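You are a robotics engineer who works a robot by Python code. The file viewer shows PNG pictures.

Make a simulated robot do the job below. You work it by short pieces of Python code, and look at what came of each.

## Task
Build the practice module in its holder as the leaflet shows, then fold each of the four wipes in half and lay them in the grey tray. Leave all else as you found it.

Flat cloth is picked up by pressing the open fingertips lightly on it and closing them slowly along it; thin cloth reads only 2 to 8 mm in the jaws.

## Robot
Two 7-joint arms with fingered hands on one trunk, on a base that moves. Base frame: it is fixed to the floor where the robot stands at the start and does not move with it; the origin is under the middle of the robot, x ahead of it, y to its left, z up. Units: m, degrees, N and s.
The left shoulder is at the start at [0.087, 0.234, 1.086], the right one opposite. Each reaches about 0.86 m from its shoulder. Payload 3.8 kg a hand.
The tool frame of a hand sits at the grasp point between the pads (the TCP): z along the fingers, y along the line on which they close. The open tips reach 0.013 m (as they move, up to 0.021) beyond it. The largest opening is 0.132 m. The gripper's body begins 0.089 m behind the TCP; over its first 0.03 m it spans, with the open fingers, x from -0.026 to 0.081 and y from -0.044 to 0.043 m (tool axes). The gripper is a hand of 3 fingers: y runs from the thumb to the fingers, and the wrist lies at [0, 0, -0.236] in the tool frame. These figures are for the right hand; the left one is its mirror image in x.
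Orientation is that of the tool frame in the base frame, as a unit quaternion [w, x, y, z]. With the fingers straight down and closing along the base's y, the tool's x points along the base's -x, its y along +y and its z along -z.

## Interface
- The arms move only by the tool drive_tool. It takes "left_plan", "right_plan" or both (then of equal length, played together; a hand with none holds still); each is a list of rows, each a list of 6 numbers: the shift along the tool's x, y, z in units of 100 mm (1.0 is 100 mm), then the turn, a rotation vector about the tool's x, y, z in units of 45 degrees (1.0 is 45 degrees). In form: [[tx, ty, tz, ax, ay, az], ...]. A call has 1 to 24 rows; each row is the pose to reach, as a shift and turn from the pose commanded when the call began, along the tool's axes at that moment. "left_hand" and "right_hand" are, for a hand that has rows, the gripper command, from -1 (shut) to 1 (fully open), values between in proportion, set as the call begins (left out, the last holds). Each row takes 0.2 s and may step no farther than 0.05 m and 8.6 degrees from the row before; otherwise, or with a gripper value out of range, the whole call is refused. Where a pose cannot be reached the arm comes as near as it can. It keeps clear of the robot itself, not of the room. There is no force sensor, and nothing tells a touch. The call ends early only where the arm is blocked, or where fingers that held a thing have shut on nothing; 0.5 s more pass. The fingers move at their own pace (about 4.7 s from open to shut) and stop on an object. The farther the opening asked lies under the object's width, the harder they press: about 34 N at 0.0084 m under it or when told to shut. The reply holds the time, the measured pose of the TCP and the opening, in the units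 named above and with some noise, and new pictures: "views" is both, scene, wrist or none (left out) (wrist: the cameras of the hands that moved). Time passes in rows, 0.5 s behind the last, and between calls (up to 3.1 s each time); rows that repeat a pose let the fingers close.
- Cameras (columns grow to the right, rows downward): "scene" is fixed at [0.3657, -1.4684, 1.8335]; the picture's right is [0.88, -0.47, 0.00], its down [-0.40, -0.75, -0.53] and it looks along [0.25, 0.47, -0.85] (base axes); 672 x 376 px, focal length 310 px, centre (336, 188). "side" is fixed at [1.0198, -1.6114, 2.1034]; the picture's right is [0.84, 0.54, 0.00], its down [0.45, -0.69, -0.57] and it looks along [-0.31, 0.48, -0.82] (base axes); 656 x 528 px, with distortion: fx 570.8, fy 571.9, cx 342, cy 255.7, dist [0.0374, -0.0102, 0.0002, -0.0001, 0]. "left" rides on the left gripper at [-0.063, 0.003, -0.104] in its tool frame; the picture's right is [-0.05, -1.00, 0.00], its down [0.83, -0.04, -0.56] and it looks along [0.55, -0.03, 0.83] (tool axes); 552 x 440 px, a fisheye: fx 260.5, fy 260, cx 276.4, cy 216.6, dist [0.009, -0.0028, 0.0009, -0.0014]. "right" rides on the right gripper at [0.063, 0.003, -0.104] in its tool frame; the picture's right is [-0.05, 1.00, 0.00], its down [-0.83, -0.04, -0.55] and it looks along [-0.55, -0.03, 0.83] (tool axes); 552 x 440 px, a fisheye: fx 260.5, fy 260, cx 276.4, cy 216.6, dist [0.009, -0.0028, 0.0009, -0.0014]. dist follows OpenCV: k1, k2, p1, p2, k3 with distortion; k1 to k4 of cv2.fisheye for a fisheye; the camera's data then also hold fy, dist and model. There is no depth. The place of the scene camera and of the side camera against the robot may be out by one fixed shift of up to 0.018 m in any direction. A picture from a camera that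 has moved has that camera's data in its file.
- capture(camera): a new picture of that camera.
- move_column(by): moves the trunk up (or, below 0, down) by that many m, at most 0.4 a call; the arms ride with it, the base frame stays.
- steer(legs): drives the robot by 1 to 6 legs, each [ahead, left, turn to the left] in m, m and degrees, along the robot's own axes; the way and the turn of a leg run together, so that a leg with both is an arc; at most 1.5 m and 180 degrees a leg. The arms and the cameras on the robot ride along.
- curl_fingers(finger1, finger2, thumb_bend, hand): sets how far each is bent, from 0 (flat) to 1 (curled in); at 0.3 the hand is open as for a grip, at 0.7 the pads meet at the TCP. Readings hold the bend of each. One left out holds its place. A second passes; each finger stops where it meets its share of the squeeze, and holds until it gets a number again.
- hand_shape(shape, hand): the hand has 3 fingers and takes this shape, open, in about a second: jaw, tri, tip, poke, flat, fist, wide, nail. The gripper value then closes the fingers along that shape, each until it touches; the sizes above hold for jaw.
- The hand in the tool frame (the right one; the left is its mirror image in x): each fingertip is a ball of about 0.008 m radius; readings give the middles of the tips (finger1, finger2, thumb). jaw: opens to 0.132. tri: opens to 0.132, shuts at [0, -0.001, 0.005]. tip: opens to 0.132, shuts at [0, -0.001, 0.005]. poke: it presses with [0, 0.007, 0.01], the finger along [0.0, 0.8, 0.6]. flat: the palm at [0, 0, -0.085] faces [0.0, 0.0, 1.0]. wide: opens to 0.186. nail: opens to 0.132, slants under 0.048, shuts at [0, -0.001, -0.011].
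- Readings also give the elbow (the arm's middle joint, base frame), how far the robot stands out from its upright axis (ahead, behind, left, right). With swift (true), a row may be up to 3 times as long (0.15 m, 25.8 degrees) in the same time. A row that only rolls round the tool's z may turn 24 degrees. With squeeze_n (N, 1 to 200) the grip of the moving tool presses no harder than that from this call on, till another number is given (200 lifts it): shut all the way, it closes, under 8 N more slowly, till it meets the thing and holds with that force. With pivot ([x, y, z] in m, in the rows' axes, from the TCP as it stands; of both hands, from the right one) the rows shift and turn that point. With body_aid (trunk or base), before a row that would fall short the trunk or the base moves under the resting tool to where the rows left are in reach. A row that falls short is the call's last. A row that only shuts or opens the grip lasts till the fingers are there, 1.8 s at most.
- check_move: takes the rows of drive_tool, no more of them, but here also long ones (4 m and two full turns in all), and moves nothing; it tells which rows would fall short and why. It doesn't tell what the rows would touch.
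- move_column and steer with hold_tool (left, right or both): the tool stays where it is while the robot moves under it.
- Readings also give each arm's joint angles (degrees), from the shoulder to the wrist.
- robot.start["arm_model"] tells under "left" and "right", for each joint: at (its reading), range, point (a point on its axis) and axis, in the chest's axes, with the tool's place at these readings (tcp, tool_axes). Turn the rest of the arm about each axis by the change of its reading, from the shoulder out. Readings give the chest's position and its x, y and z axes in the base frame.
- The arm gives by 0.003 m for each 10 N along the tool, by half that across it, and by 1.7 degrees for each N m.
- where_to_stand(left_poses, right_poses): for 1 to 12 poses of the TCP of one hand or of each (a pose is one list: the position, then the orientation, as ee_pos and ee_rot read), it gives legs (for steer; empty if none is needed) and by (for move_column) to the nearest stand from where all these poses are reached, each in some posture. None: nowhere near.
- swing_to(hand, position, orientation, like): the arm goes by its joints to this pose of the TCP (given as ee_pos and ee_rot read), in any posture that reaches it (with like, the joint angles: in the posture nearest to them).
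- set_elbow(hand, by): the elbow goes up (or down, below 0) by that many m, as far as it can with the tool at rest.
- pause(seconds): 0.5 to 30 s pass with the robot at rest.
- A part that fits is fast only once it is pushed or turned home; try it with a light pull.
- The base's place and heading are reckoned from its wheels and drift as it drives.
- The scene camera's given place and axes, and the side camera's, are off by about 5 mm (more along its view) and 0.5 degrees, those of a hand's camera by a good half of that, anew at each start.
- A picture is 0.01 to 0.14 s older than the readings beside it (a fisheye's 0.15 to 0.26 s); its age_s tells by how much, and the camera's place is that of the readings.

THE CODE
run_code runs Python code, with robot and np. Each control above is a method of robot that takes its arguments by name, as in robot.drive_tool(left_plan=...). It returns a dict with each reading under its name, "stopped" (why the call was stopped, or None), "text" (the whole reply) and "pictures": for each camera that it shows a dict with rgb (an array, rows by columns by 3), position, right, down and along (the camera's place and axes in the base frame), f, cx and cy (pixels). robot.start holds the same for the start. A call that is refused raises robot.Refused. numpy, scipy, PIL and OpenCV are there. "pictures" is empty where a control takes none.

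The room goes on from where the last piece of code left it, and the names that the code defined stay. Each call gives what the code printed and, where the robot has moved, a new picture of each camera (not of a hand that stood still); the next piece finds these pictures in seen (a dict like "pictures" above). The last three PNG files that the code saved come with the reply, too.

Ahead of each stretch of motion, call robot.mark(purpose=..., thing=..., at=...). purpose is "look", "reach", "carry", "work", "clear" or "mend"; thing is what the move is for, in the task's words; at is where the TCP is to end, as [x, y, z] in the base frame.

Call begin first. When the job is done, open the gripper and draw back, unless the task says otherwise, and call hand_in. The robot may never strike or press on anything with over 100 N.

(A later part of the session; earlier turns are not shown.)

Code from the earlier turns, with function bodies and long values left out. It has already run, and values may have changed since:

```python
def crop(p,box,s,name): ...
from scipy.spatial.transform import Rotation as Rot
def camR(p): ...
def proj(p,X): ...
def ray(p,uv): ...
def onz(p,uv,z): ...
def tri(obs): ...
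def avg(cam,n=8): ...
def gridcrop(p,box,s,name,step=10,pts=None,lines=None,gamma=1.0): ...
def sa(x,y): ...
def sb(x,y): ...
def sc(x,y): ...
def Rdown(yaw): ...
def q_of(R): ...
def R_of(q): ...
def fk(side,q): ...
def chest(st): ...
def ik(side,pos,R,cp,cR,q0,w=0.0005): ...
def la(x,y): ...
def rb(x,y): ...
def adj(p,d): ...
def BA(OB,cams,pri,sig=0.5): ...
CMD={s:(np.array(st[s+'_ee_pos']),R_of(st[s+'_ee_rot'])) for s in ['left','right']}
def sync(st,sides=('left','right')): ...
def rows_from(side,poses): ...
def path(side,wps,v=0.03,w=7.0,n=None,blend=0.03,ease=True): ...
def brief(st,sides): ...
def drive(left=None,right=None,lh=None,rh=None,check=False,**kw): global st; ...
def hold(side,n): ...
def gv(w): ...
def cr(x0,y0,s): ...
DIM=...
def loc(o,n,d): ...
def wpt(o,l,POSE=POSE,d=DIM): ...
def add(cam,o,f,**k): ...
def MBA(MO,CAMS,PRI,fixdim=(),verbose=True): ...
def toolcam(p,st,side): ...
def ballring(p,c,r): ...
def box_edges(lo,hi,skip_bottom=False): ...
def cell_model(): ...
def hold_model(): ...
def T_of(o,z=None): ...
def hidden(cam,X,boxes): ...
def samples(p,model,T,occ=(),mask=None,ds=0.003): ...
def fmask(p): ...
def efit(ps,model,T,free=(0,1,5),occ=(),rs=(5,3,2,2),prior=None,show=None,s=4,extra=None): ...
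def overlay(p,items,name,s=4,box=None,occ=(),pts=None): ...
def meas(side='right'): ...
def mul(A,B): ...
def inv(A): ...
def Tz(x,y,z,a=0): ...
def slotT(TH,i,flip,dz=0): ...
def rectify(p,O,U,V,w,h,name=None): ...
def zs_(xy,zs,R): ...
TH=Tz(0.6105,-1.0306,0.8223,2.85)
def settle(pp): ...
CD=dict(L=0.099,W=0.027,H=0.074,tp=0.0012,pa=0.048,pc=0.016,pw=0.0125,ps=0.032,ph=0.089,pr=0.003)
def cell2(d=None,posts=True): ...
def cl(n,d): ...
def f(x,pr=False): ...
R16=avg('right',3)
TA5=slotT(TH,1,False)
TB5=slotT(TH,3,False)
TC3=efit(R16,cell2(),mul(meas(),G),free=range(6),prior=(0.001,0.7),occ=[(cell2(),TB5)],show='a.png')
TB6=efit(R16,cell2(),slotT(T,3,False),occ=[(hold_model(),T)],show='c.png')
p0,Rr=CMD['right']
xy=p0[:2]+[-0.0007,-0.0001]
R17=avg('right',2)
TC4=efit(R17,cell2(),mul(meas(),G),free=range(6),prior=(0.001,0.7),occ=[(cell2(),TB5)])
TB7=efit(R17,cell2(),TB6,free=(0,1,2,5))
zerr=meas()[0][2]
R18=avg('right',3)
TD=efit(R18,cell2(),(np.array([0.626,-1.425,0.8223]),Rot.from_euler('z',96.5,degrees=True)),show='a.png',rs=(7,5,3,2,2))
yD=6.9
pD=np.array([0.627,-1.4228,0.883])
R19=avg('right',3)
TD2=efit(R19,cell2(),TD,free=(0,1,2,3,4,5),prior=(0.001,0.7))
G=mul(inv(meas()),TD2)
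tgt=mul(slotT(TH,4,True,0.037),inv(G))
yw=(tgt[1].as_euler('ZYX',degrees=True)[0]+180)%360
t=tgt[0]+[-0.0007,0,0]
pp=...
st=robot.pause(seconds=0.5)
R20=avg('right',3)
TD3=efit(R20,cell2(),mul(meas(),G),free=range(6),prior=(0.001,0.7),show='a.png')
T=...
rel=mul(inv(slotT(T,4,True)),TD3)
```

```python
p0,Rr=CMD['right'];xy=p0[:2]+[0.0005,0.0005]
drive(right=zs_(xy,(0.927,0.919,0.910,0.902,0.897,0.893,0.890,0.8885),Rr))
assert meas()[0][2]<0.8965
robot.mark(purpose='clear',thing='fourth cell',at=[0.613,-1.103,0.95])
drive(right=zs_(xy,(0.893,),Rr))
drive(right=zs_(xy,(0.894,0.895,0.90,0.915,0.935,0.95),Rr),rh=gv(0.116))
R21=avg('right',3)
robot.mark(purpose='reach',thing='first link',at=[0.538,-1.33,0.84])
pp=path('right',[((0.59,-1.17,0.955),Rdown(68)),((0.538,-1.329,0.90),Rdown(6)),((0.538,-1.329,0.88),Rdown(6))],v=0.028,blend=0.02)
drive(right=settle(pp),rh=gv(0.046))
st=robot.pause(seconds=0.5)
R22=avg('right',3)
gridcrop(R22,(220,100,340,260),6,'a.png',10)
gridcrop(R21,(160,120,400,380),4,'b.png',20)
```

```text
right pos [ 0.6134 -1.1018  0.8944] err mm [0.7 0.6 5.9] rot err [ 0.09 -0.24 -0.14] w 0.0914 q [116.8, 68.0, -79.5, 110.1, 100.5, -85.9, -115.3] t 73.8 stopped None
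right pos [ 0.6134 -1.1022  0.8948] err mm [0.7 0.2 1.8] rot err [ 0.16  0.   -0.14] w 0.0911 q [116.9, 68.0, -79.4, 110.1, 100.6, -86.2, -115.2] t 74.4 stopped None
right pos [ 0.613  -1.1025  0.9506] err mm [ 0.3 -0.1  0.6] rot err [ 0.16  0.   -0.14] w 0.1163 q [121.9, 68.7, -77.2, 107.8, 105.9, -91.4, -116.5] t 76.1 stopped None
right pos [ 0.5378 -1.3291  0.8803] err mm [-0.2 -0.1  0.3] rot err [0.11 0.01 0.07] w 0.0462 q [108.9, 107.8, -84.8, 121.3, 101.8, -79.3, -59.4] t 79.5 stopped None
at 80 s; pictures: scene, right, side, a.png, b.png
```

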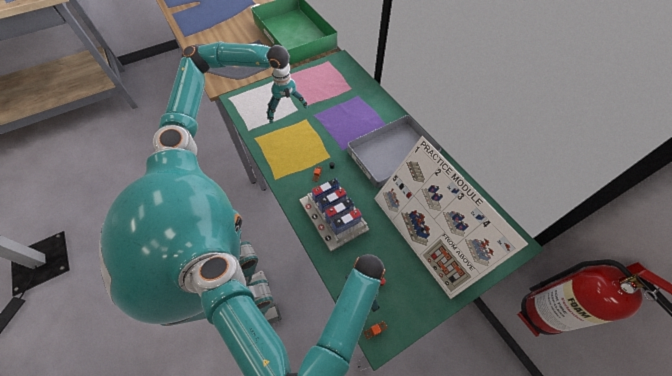

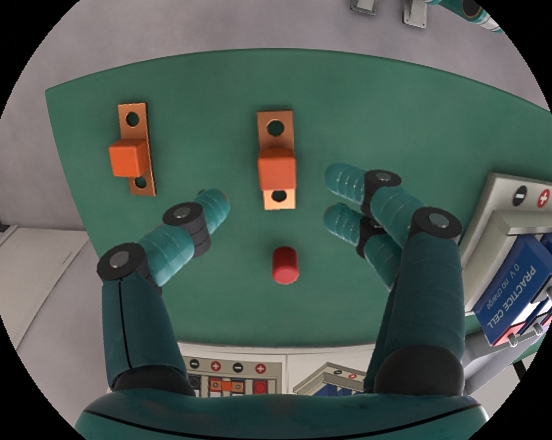

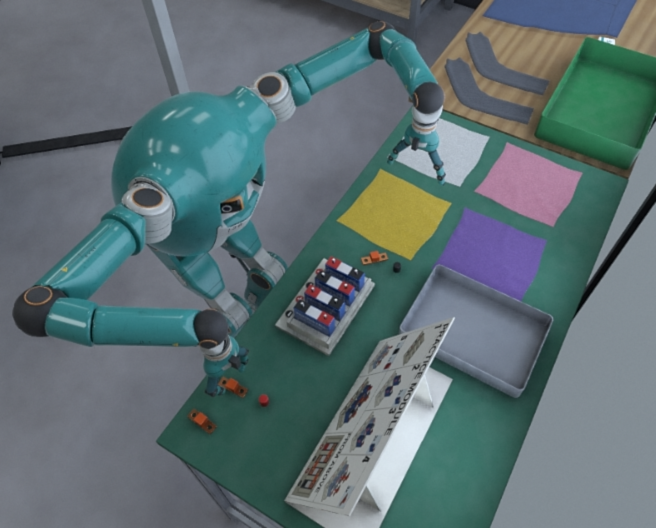

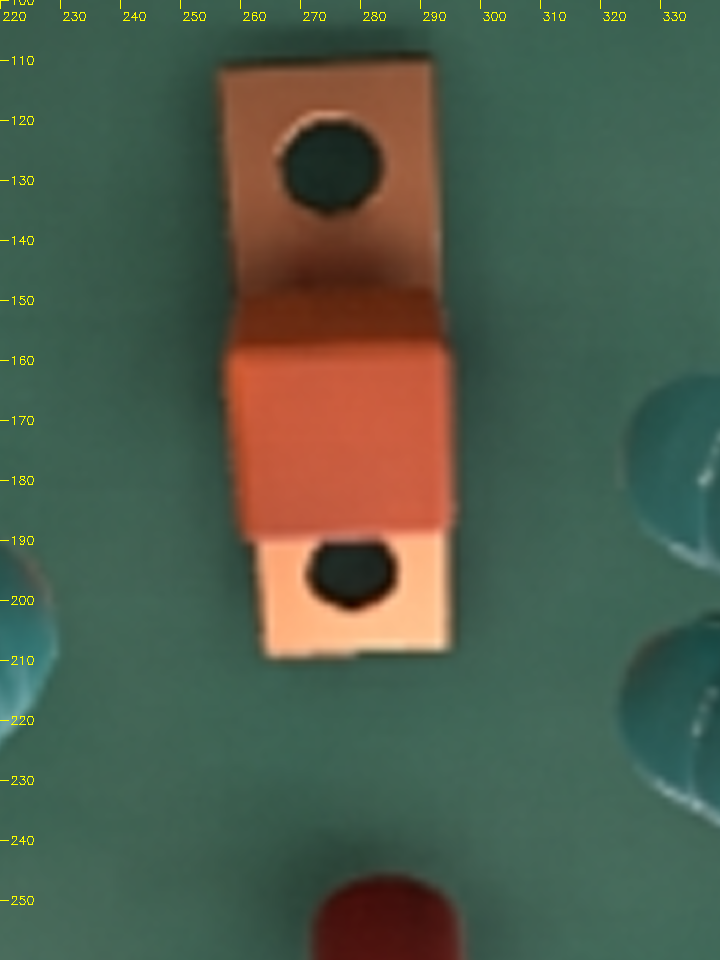

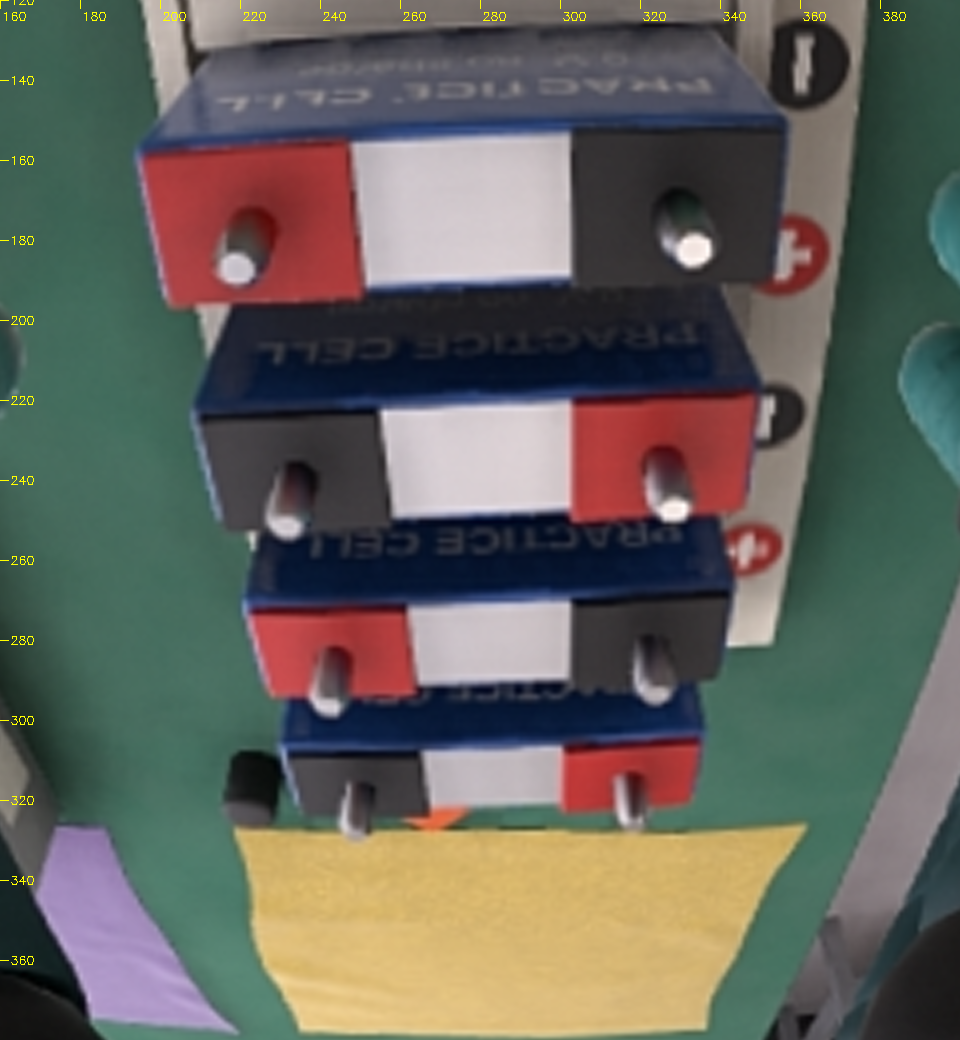

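```python
g=cr(220,100,6);zt=0.8223
pl_=[onz(R22,g(*v),zt+0.003) for v in [(219,70),(433,59),(451,649),(265,657)]]
print('plate',np.linalg.norm(pl_[0]-pl_[1]),np.linalg.norm(pl_[1]-pl_[2]),np.mean(pl_,0))
for kh in (0.019,0.021,0.023):
    k=[onz(R22,g(*v),zt+kh) for v in [(226,350),(451,343),(451,529),(243,539)]]
    print('knob',kh,np.linalg.norm(k[0]-k[1]),np.linalg.norm(k[1]-k[2]),np.mean(k,0))
h=[onz(R22,g(*v),zt+0.003) for v in [(272,165),(383,165),(328,110),(330,214),(306,571),(398,571),(353,610)]]
print('hole',np.linalg.norm(h[0]-h[1]),np.linalg.norm(h[2]-h[3]),np.linalg.norm(h[4]-h[5]),(h[0]+h[1])/2,(h[4]+h[5])/2,h[6])
LD=dict(L=0.072,W=0.022,t=0.003,kl=0.02,kw=0.02,kh=0.021,hs=0.024,hr=0.0052)
def link_model(d=None):
    d=d or LD;up=[np.array([0,0,1.])];E=[]
    B=[(np.array([-d['L']/2,-d['W']/2,0]),np.array([d['L']/2,d['W']/2,d['t']])),(np.array([-d['kl']/2,-d['kw']/2,d['t']]),np.array([d['kl']/2,d['kw']/2,d['kh']]))]
    for lo,hi in B:
        z=hi[2];c=[np.array([lo[0],lo[1],z]),np.array([hi[0],lo[1],z]),np.array([hi[0],hi[1],z]),np.array([lo[0],hi[1],z])]
        E+=[(c[i],c[(i+1)%4],up) for i in range(4)]
    for s in (-1,1):
        c=[np.array([s*d['hs']+d['hr']*np.cos(a),d['hr']*np.sin(a),d['t']]) for a in np.linspace(0,2*np.pi,13)]
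        E+=[(c[i],c[i+1],up) for i in range(12)]
    return E,B
CT={}
for i in (4,3,2,1):
    occ=[(hold_model(),TH)]+[(cell2(),CT[j]) for j in CT]
    CT[i]=efit(R21,cell2(),slotT(TH,i,i%2==0),occ=occ,free=(0,1,5))
g=cr(160,120,4)
for v in [(235,267),(694,247),(286,523),(675,507),(330,705),(656,690),(355,830),(633,821)]: print(onz(R21,g(*v),zt+0.0116+0.0904))
```

```text
plate 0.021625808747482423 0.07049645320791793 [ 0.5389 -1.3287  0.8253]
knob 0.019 0.021932175816741947 0.020562945304520856 [ 0.5392 -1.3289  0.8413]
knob 0.021 0.021626500892466944 0.020276353732332324 [ 0.5383 -1.3289  0.8433]
knob 0.023 0.02132082596819172 0.019989762160143924 [ 0.5374 -1.329   0.8453]
hole 0.011443648071355504 0.011261455169274369 0.010720284375270497 [ 0.5147 -1.3318  0.8253] [ 0.5627 -1.3264  0.8253] [ 0.568  -1.3259  0.8253]
fit [ 0.6131 -1.1015  0.8339] ypr [-177.36    0.      0.  ] d mm [-1.  1.  0.] n 98 med px 0.49
fit [ 0.6104 -1.0527  0.8339] ypr [2.82 0.   0.  ] d mm [-1.3  1.8  0. ] n 85 med px 0.45
fit [ 0.6075 -1.0042  0.8339] ypr [-177.35    0.      0.  ] d mm [-1.8  2.4  0. ] n 76 med px 0.38
fit [ 0.6061 -0.9567  0.8339] ypr [0.38 0.   0.  ] d mm [-0.9  2.   0. ] n 74 med px 0.36
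[ 0.6455 -1.0993  0.9243]
[ 0.5803 -1.1023  0.9243]
[ 0.6429 -1.0512  0.9243]
[ 0.5778 -1.0544  0.9243]
[ 0.6397 -1.0026  0.9243]
[ 0.5753 -1.0066  0.9243]
[ 0.6385 -0.9551  0.9243]
[ 0.5744 -0.958   0.9243]
at 80 s; pictures: none, as the robot has not moved
```

```python
LD.update(L=0.0705,W=0.0216,kl=0.0203,kw=0.0216,kh=0.0202,hr=0.0054)
TL2=efit(R22,link_model(),Tz(0.5388,-1.3289,zt,6.4))
def grasp_from(T,z,dx=0,dy=0.0009,dyaw=0):
    a=T[1].as_euler('ZYX',degrees=True)[0]+dyaw;R=Rdown(a)
    return np.r_[T[0][:2],z]+R.apply([dx,dy,0]),R
pL,RL=grasp_from(TL2,0.840,dx=-0.0003)
drive(right=path('right',[(pL,RL)],v=0.018),rh=gv(0.034))
drive(right=hold('right',1),rh=-1)
print(st['right_fingertips'])
R23=avg('right',3)
TL2b=efit(R23,link_model(),TL2,free=range(6),prior=(0.001,1),show='a.png',s=6)
```

```text
fit [ 0.5389 -1.3289  0.8223] ypr [5.99 0.   0.  ] d mm [0.1 0.  0. ] n 116 med px 0.21
right pos [ 0.539  -1.3278  0.8399] err mm [-0.1  0.1 -0.1] rot err [0.11 0.01 0.2 ] w 0.0328 q [104.2, 105.8, -87.0, 121.6, 97.7, -73.2, -58.2] t 81.2 stopped None
right pos [ 0.5389 -1.328   0.8401] err mm [-0.2 -0.1  0.1] rot err [0.11 0.01 0.08] w 0.0178 q [104.3, 105.9, -87.0, 121.6, 97.7, -73.1, -58.2] t 82.7 stopped None
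[[0.0118, 0.0159, 0.0046], [-0.0123, 0.0153, 0.0055], [0.0009, -0.0158, 0.0036]]
fit [ 0.5389 -1.3286  0.8229] ypr [ 7.1  -0.49 -3.1 ] d mm [0.  0.2 0.6] n 99 med px 0.25
at 83 s; pictures: scene, right, side, a.png
```

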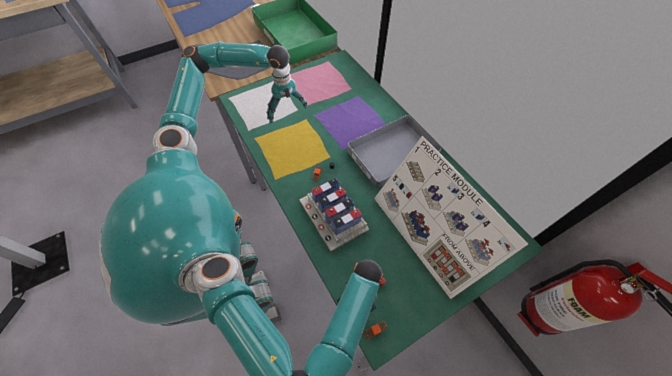

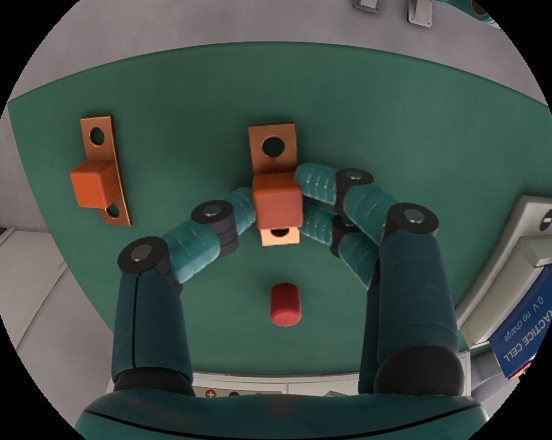

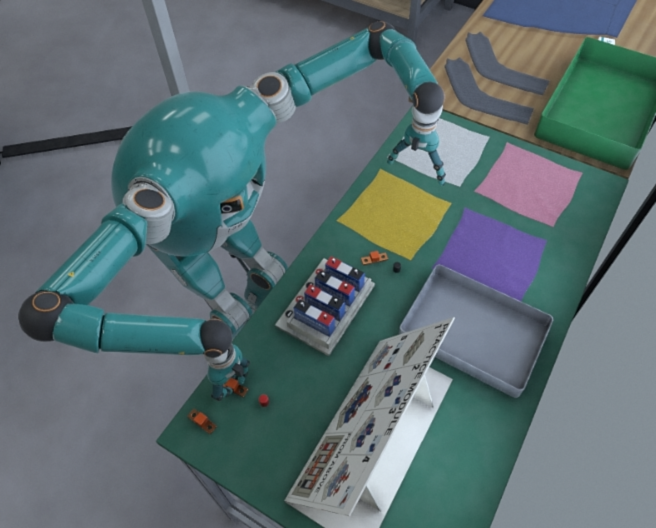

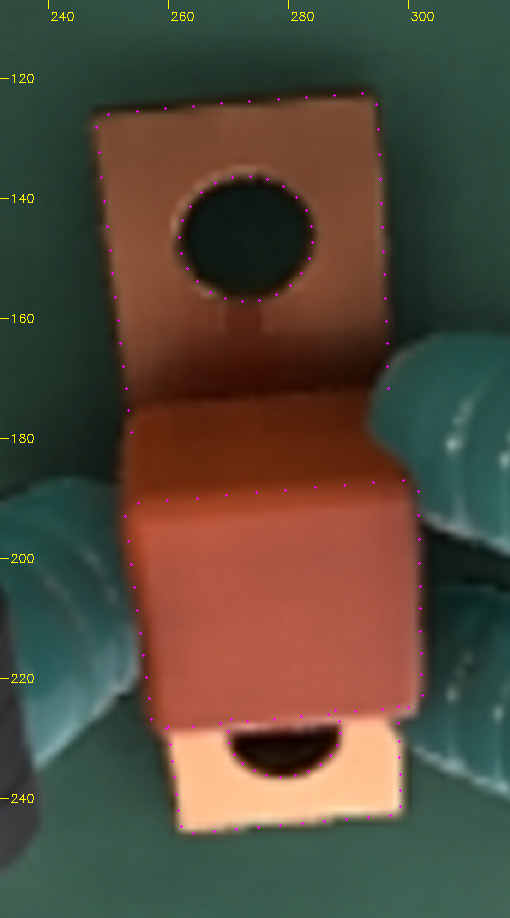

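```python
G=mul(inv(meas()),TL2b)
TH9=Tz(0.6096,-1.0302,0.8228,2.8)
ztop=DIM['hb']+CD['H']+CD['tp'];zpost=DIM['hb']+CD['ph']
def linkT(TH,back,mid,z): return mul(TH,Tz(CD['ps']*(1 if back else -1),(2.5-mid)*0.048,z,90))
def yaw_of(R): return (R.as_euler('ZYX',degrees=True)[0]+180+90)%360-90
tgt=mul(linkT(TH9,True,3.5,zpost+0.007),inv(G));t=tgt[0];yw=yaw_of(tgt[1]);print(t,yw)
robot.mark(purpose='carry',thing='first link to cells 3 and 4',at=list(map(float,t-[0,0,0.02])))
pp=path('right',[(pL+[0,0,0.03],RL),((0.60,-1.19,0.965),Rdown(55)),((t[0],t[1],0.968),Rdown(yw)),(t,Rdown(yw))],v=0.028,w=7.2,blend=0.016)
drive(right=settle(pp))
st=robot.pause(seconds=0.5)
R24=avg('right',3)
TL2c=efit(R24,link_model(),mul(meas(),G),free=range(6),prior=(0.001,1.5),show='a.png',s=6)
gridcrop(R24,(220,100,420,330),5,'b.png',20)
```

```text
[ 0.6444 -1.0763  0.9489] 91.79850638672974
right pos [ 0.6443 -1.0763  0.9491] err mm [-0.1  0.   0.2] rot err [ 0.16 -0.16 -0.02] w 0.0178 q [122.5, 61.9, -77.9, 99.1, 104.5, -91.8, -117.4] t 86.6 stopped None
fit [ 0.6446 -1.0765  0.9321] ypr [92.73 -0.48 -2.24] d mm [-0.3  0.   0.1] n 98 med px 0.4
at 87 s; pictures: scene, right, side, a.png, b.png
```

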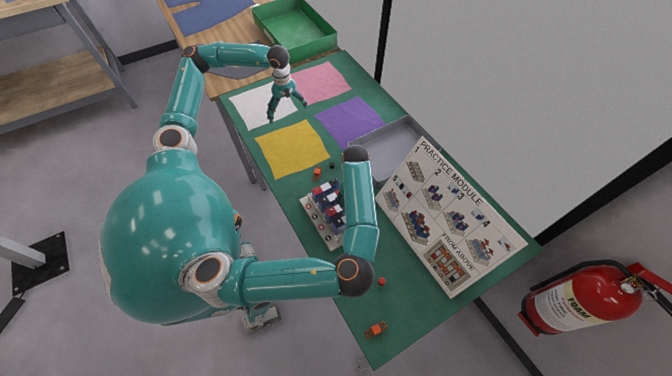

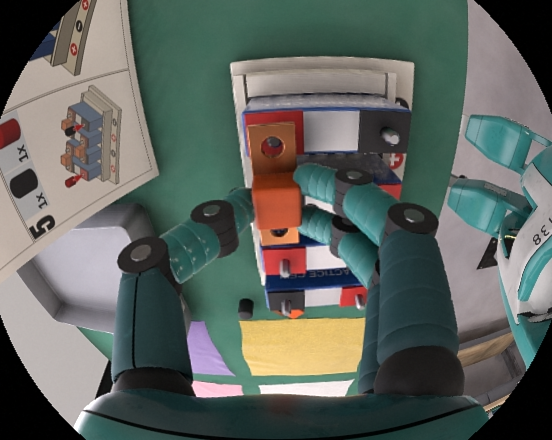

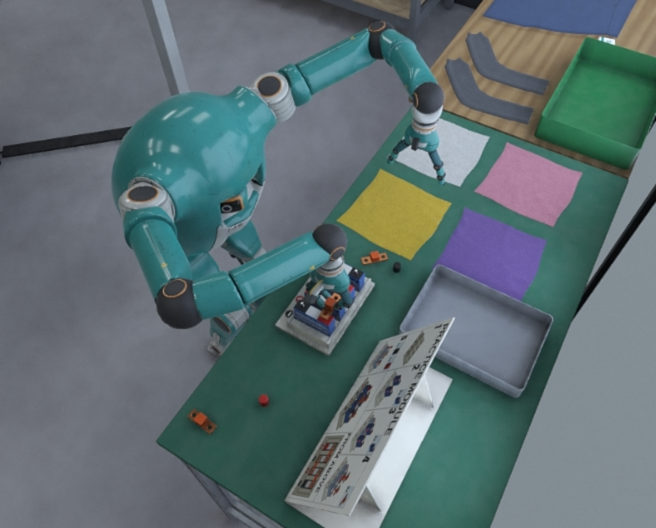

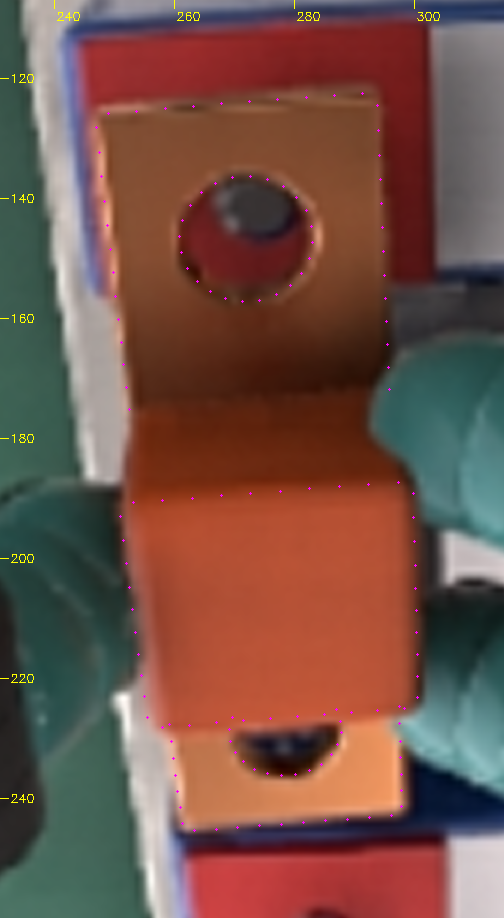

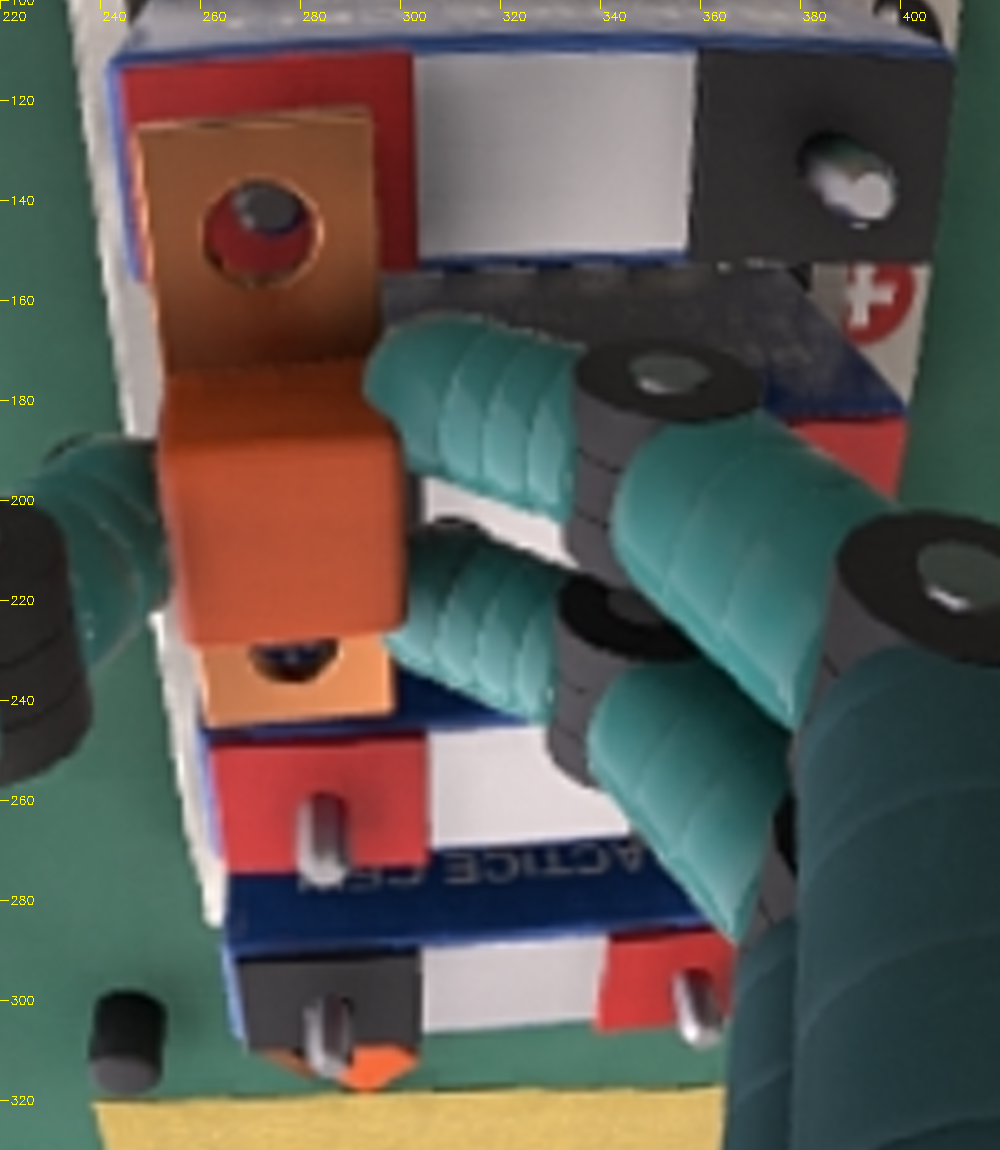

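```python
g=cr(220,100,5);zp=0.8228+zpost
def holes(T): return [T[0]+T[1].apply([s*0.024,0,0.003]) for s in (-1,1)]
print('holes',holes(TL2c))
for n,v in [('4b',(268,207)),('4f',(869,194)),('2b',(322,872)),('1b',(329,1066)),('1f',(703,1037))]: print(n,onz(R24,g(*v),zp))
T4=efit(R24,cell2(),slotT(TH9,4,True),occ=[(hold_model(),TH9),(link_model(),TL2c)],free=(0,1,2,5))
print(T4[0]+T4[1].apply([-0.0322,0,0.0904]))
```

```text
holes [array([ 0.6457, -1.1005,  0.9349]), array([ 0.6434, -1.0525,  0.9353])]
4b [ 0.645  -1.1001  0.9247]
4f [ 0.5804 -1.1031  0.9247]
2b [ 0.6399 -1.004   0.9247]
1b [ 0.6386 -0.9554  0.9247]
1f [ 0.5741 -0.9583  0.9247]
fit [ 0.6127 -1.1023  0.8357] ypr [-177.54    0.      0.  ] d mm [-0.4 -0.1  1.3] n 86 med px 0.24
[ 0.6449 -1.1009  0.9261]
at 87 s; pictures: none, as the robot has not moved
```

```python
G=mul(inv(meas()),TL2c);bias=CMD['right'][0]-meas()[0]
tgt=mul(Tz(0.6439,-1.0763,0.8228+ztop,92.8),inv(G));print(tgt[0],tgt[1].as_euler('ZYX',degrees=True))
xy=tgt[0][:2]+bias[:2];z0=tgt[0][2];Rr=tgt[1]
drive(right=zs_(xy,z0+np.array([0.018,0.0145,0.011,0.007,0.003,0,-0.003,-0.005]),Rr))
zc=meas()[0][2];print('above seat mm',(zc-z0)*1000)
R25=avg('right',2);gridcrop(R25,(220,100,420,330),4,'a.png',20)
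```

```text
[ 0.6441 -1.0761  0.9289] [-88.1375  -0.3604 177.9341]
right pos [ 0.6446 -1.0763  0.9287] err mm [ 0.3 -0.3  4.8] rot err [ 0.07 -0.44 -0.15] w 0.0183 q [120.3, 60.5, -78.4, 97.8, 104.0, -91.5, -118.0] t 88.8 stopped None
above seat mm -0.22784629119343425
at 89 s; pictures: scene, right, side, a.png
```

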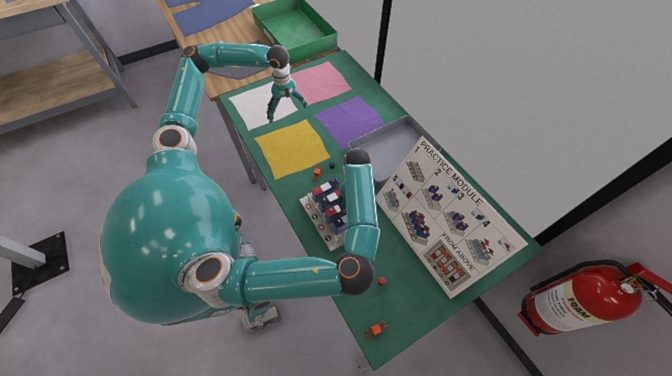

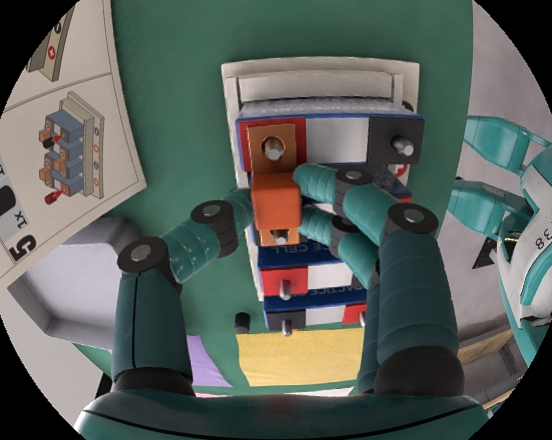

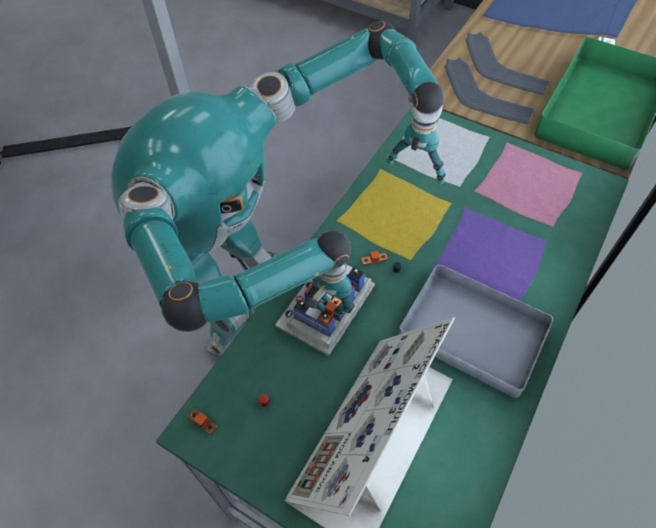

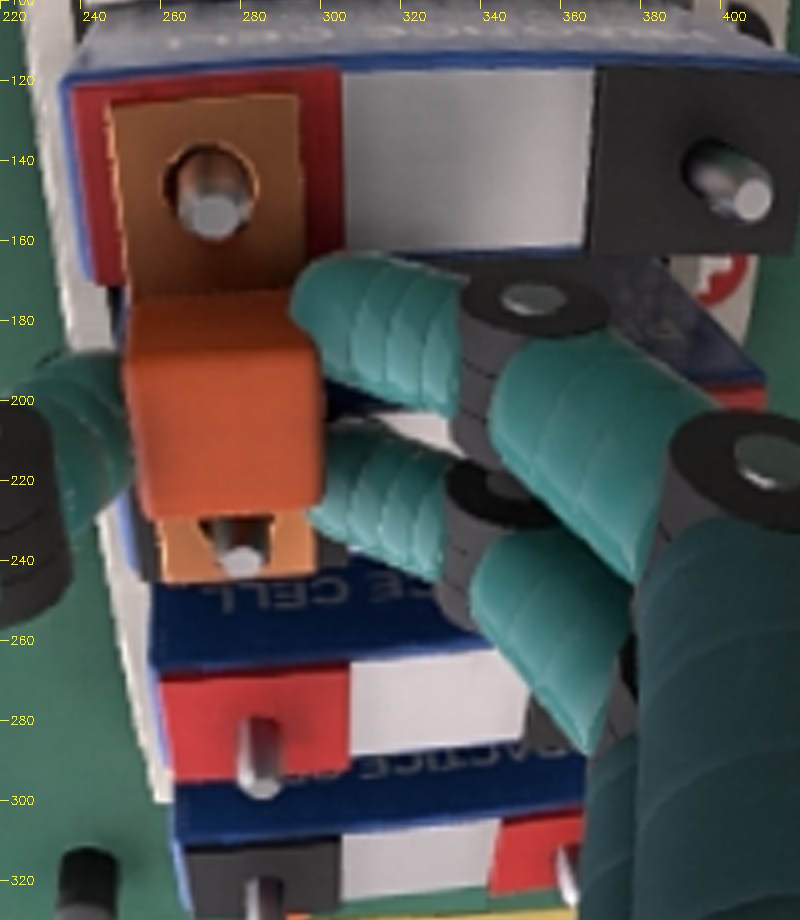

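```python
robot.mark(purpose='work',thing='first link, light pull',at=[0.644,-1.076,0.931])
drive(right=zs_(xy,(zc-0.001,zc+0.0015,zc+0.003,zc+0.003),Rr))
R26=avg('right',2)
for p in (R25,R26):
    efit(p,cell2(),T4,occ=[(hold_model(),TH9),(link_model(),mul(meas(),G))],free=(0,1,2,5))
gridcrop(R26,(220,100,420,330),4,'a.png',20)
```

```text
right pos [ 0.6444 -1.0761  0.9319] err mm [ 0.1 -0.1  0.2] rot err [-0.01 -0.2  -0.07] w 0.0183 q [120.6, 60.5, -78.1, 97.7, 104.2, -92.0, -118.0] t 89.8 stopped None
fit [ 0.6128 -1.1022  0.8354] ypr [-177.58    0.      0.  ] d mm [ 0.1  0.1 -0.2] n 85 med px 0.24
fit [ 0.6127 -1.1021  0.8369] ypr [-177.47    0.      0.  ] d mm [0.  0.2 1.2] n 88 med px 0.24
at 90 s; pictures: scene, right, side, a.png
```

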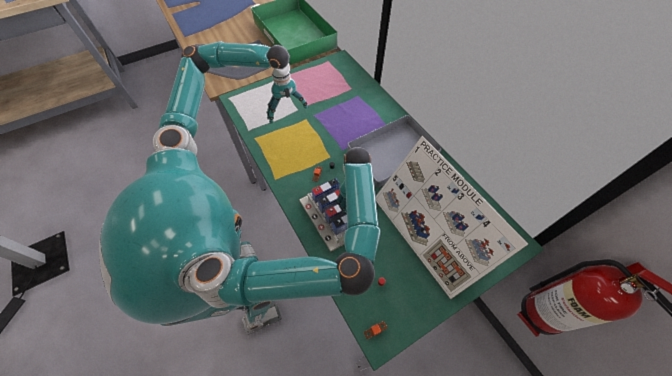

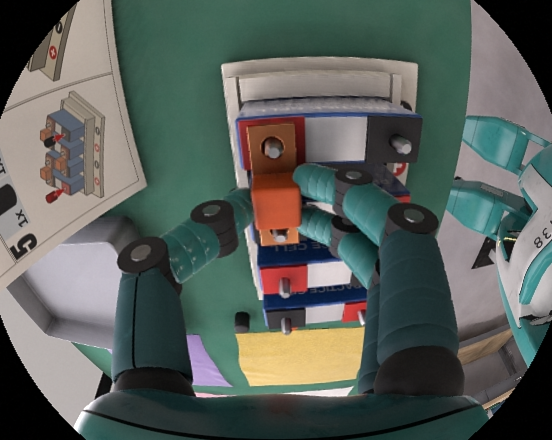

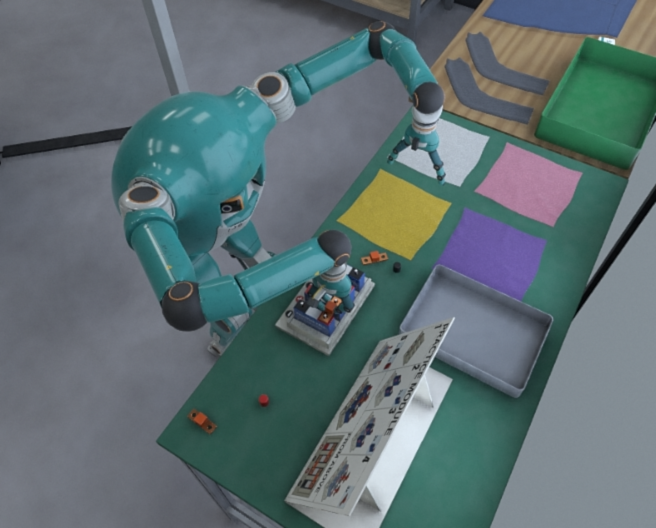

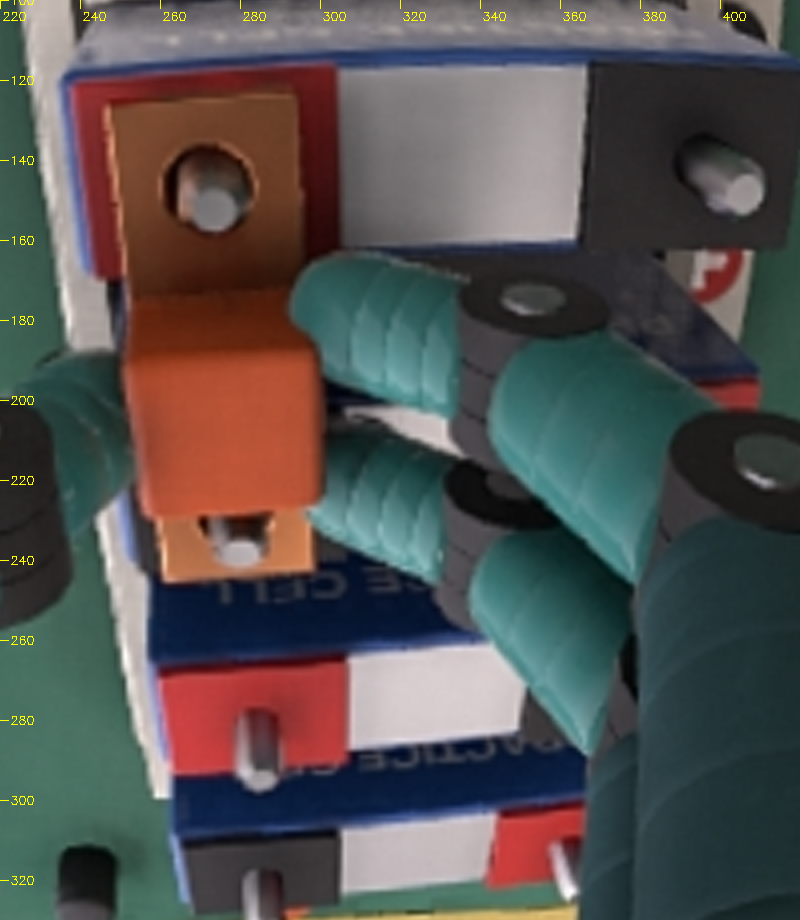

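```python
robot.mark(purpose='work',thing='first link, press home',at=[0.644,-1.076,0.929])
drive(right=zs_(xy,(zc+0.005,zc+0.002,zc-0.002,zc-0.006,zc-0.009,zc-0.010),Rr))
z2=meas()[0][2]
drive(right=zs_(xy,(z2-0.004,z2,z2+0.0025,z2+0.0025),Rr))
```

```text
right pos [ 0.6447 -1.0759  0.9283] err mm [0.4 0.1 9.6] rot err [ 0.24 -0.6  -0.16] w 0.0187 q [119.9, 60.5, -78.0, 97.8, 103.6, -91.5, -117.9] t 91.1 stopped None
right pos [ 0.6448 -1.0759  0.9308] err mm [0.5 0.1 0. ] rot err [-0.01 -0.2  -0.07] w 0.0178 q [120.1, 60.5, -77.7, 97.7, 104.0, -92.2, -117.9] t 92.3 stopped None
at 92 s; pictures: scene, side
```

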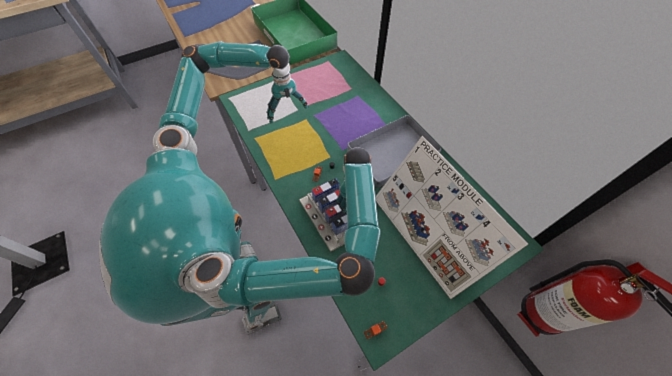

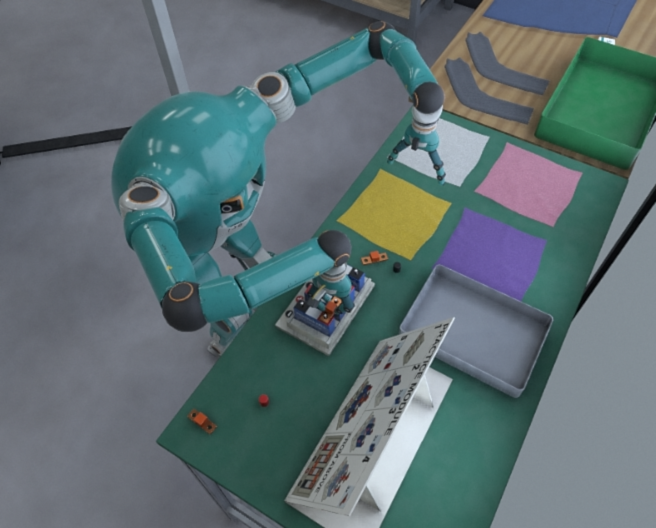

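```python
drive(right=zs_(xy,(z2+0.0005,z2-0.001),Rr))
robot.mark(purpose='clear',thing='first link',at=[0.644,-1.076,0.965])
drive(right=zs_(xy,(z2,z2+0.001),Rr),rh=gv(0.042))
TL3=efit(R22,link_model(),Tz(0.532,-1.429,zt,-2.2),rs=(8,5,3,2,2))
robot.mark(purpose='reach',thing='second link',at=[0.532,-1.428,0.84])
pL,RL=grasp_from(TL3,0.875)
pp=path('right',[((xy[0],xy[1],0.972),Rr),((0.60,-1.2,0.968),Rdown(62)),(pL+[0,0,0.02],RL),(pL,RL)],v=0.032,blend=0.018)
drive(right=settle(pp))
st=robot.pause(seconds=0.5)
R27=avg('right',3)
TL3=efit(R27,link_model(),TL3,show='a.png',s=5)
```

```text
right pos [ 0.6446 -1.0762  0.9296] err mm [ 0.3 -0.2  2.3] rot err [-0.01 -0.36 -0.07] w 0.0178 q [119.9, 60.5, -77.7, 97.9, 103.7, -92.0, -117.9] t 93.2 stopped None
right pos [ 0.6444 -1.0762  0.9296] err mm [ 0.1 -0.2  0.3] rot err [-0.01 -0.2  -0.07] w 0.034 q [119.9, 60.5, -77.6, 97.8, 103.8, -92.1, -117.9] t 94.1 stopped None
fit [ 0.5316 -1.4285  0.8223] ypr [-2.12  0.    0.  ] d mm [-0.4  0.5  0. ] n 125 med px 0.29
right pos [ 0.5317 -1.428   0.8751] err mm [ 0.1 -0.4  0.1] rot err [ 0.11 -0.12 -0.28] w 0.0424 q [104.3, 115.3, -86.6, 110.3, 103.7, -77.1, -70.6] t 98.0 stopped None
fit [ 0.5318 -1.4283  0.8223] ypr [-2.21  0.    0.  ] d mm [0.2 0.2 0. ] n 114 med px 0.26
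at 99 s; pictures: scene, right, side, a.png
```

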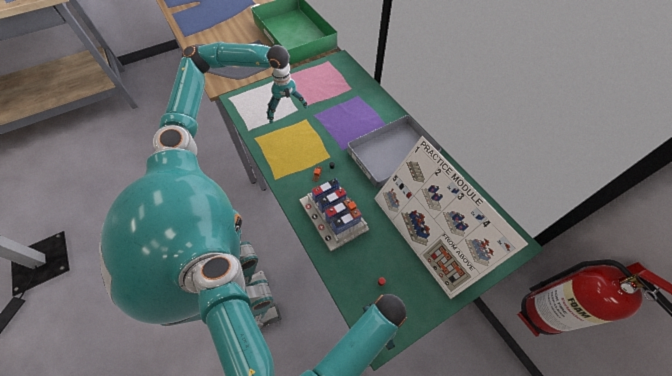

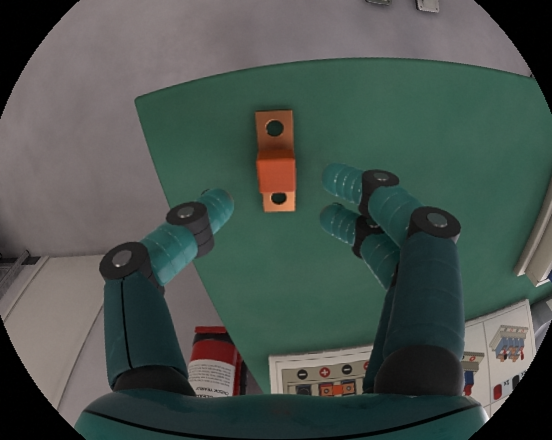

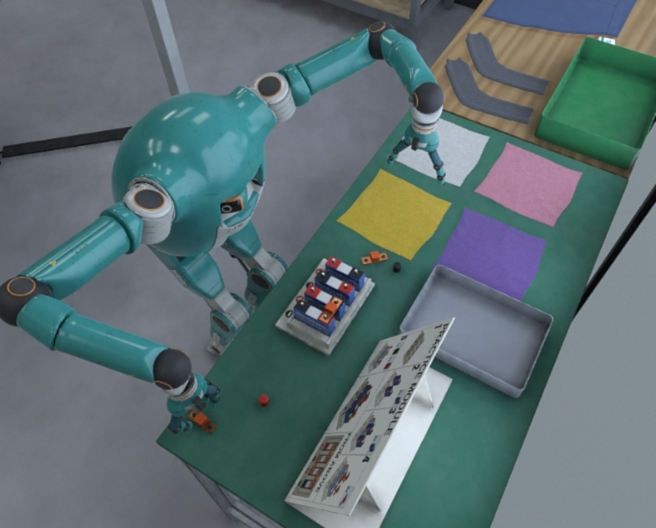

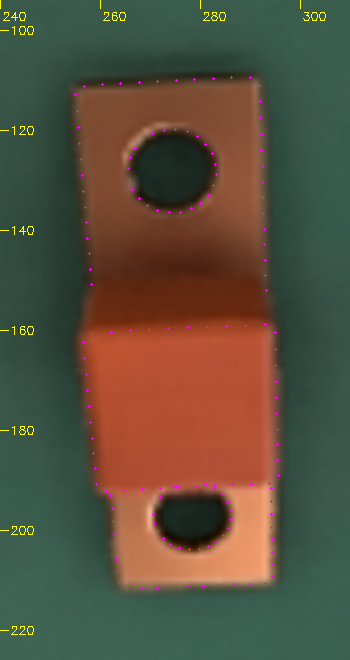

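```python
pL,RL=grasp_from(TL3,0.840,dx=-0.0003)
drive(right=path('right',[(pL,RL)],v=0.018),rh=gv(0.032))
drive(right=hold('right',1),rh=-1)
R28=avg('right',3)
TL3b=efit(R28,link_model(),TL3,free=range(6),prior=(0.001,1.5))
assert 0.014<st['right_gripper_width']<0.024
G=mul(inv(meas()),TL3b)
tgt=mul(linkT(TH9,False,2.5,zpost+0.007),inv(G));t=tgt[0]+[-0.0005,0.0002,0];yw=yaw_of(tgt[1]);Rr=tgt[1];print(t,tgt[1].as_euler('ZYX',degrees=True))
robot.mark(purpose='carry',thing='second link to cells 2 and 3',at=list(map(float,t-[0,0,0.02])))
pp=path('right',[(pL+[0,0,0.03],RL),((0.565,-1.18,0.968),Rdown(58)),((t[0],t[1],0.968),Rr),(t,Rr)],v=0.032,w=7.2,blend=0.016)
drive(right=settle(pp))
st=robot.pause(seconds=0.5)
R29=avg('right',3)
TL3c=efit(R29,link_model(),mul(meas(),G),free=range(6),prior=(0.001,1.5))
print('holes',holes(TL3c))
gridcrop(R29,(140,20,340,320),3.6,'a.png',20,pts=[np.r_[h[:2],zp] for h in holes(TL3c)])
gridcrop(R29,(245,115,305,250),8,'b.png',10,pts=[np.r_[h[:2],zp] for h in holes(TL3c)])
```

```text
right pos [ 0.5322 -1.428   0.8402] err mm [ 0.1 -0.6  0.2] rot err [ 0.11 -0.12 -0.09] w 0.0311 q [100.8, 113.6, -89.0, 110.6, 101.8, -71.2, -70.0] t 99.7 stopped None
right pos [ 0.5322 -1.4277  0.8396] err mm [ 0.1 -0.3 -0.4] rot err [ 0.11 -0.12 -0.09] w 0.0181 q [100.7, 113.6, -89.0, 110.6, 101.8, -71.1, -69.9] t 101.0 stopped None
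fit [ 0.5316 -1.4289  0.8224] ypr [-0.82 -0.17 -0.66] d mm [-0.2 -0.6  0.1] n 95 med px 0.25
[ 0.5759 -1.031   0.949 ] [-88.6704  -0.0726 179.224 ]
right pos [ 0.5756 -1.0312  0.9492] err mm [-0.3 -0.2  0.2] rot err [-0.08  0.03 -0.19] w 0.0178 q [123.7, 59.2, -75.7, 110.9, 106.9, -91.1, -101.9] t 105.0 stopped None
fit [ 0.576  -1.0326  0.9323] ypr [93.55  0.95 -1.9 ] d mm [-0.6 -0.5  0.5] n 98 med px 0.3
holes [array([ 0.5774, -1.0565,  0.9357]), array([ 0.5744, -1.0086,  0.9349])]
at 106 s; pictures: scene, right, side, a.png, b.png
```

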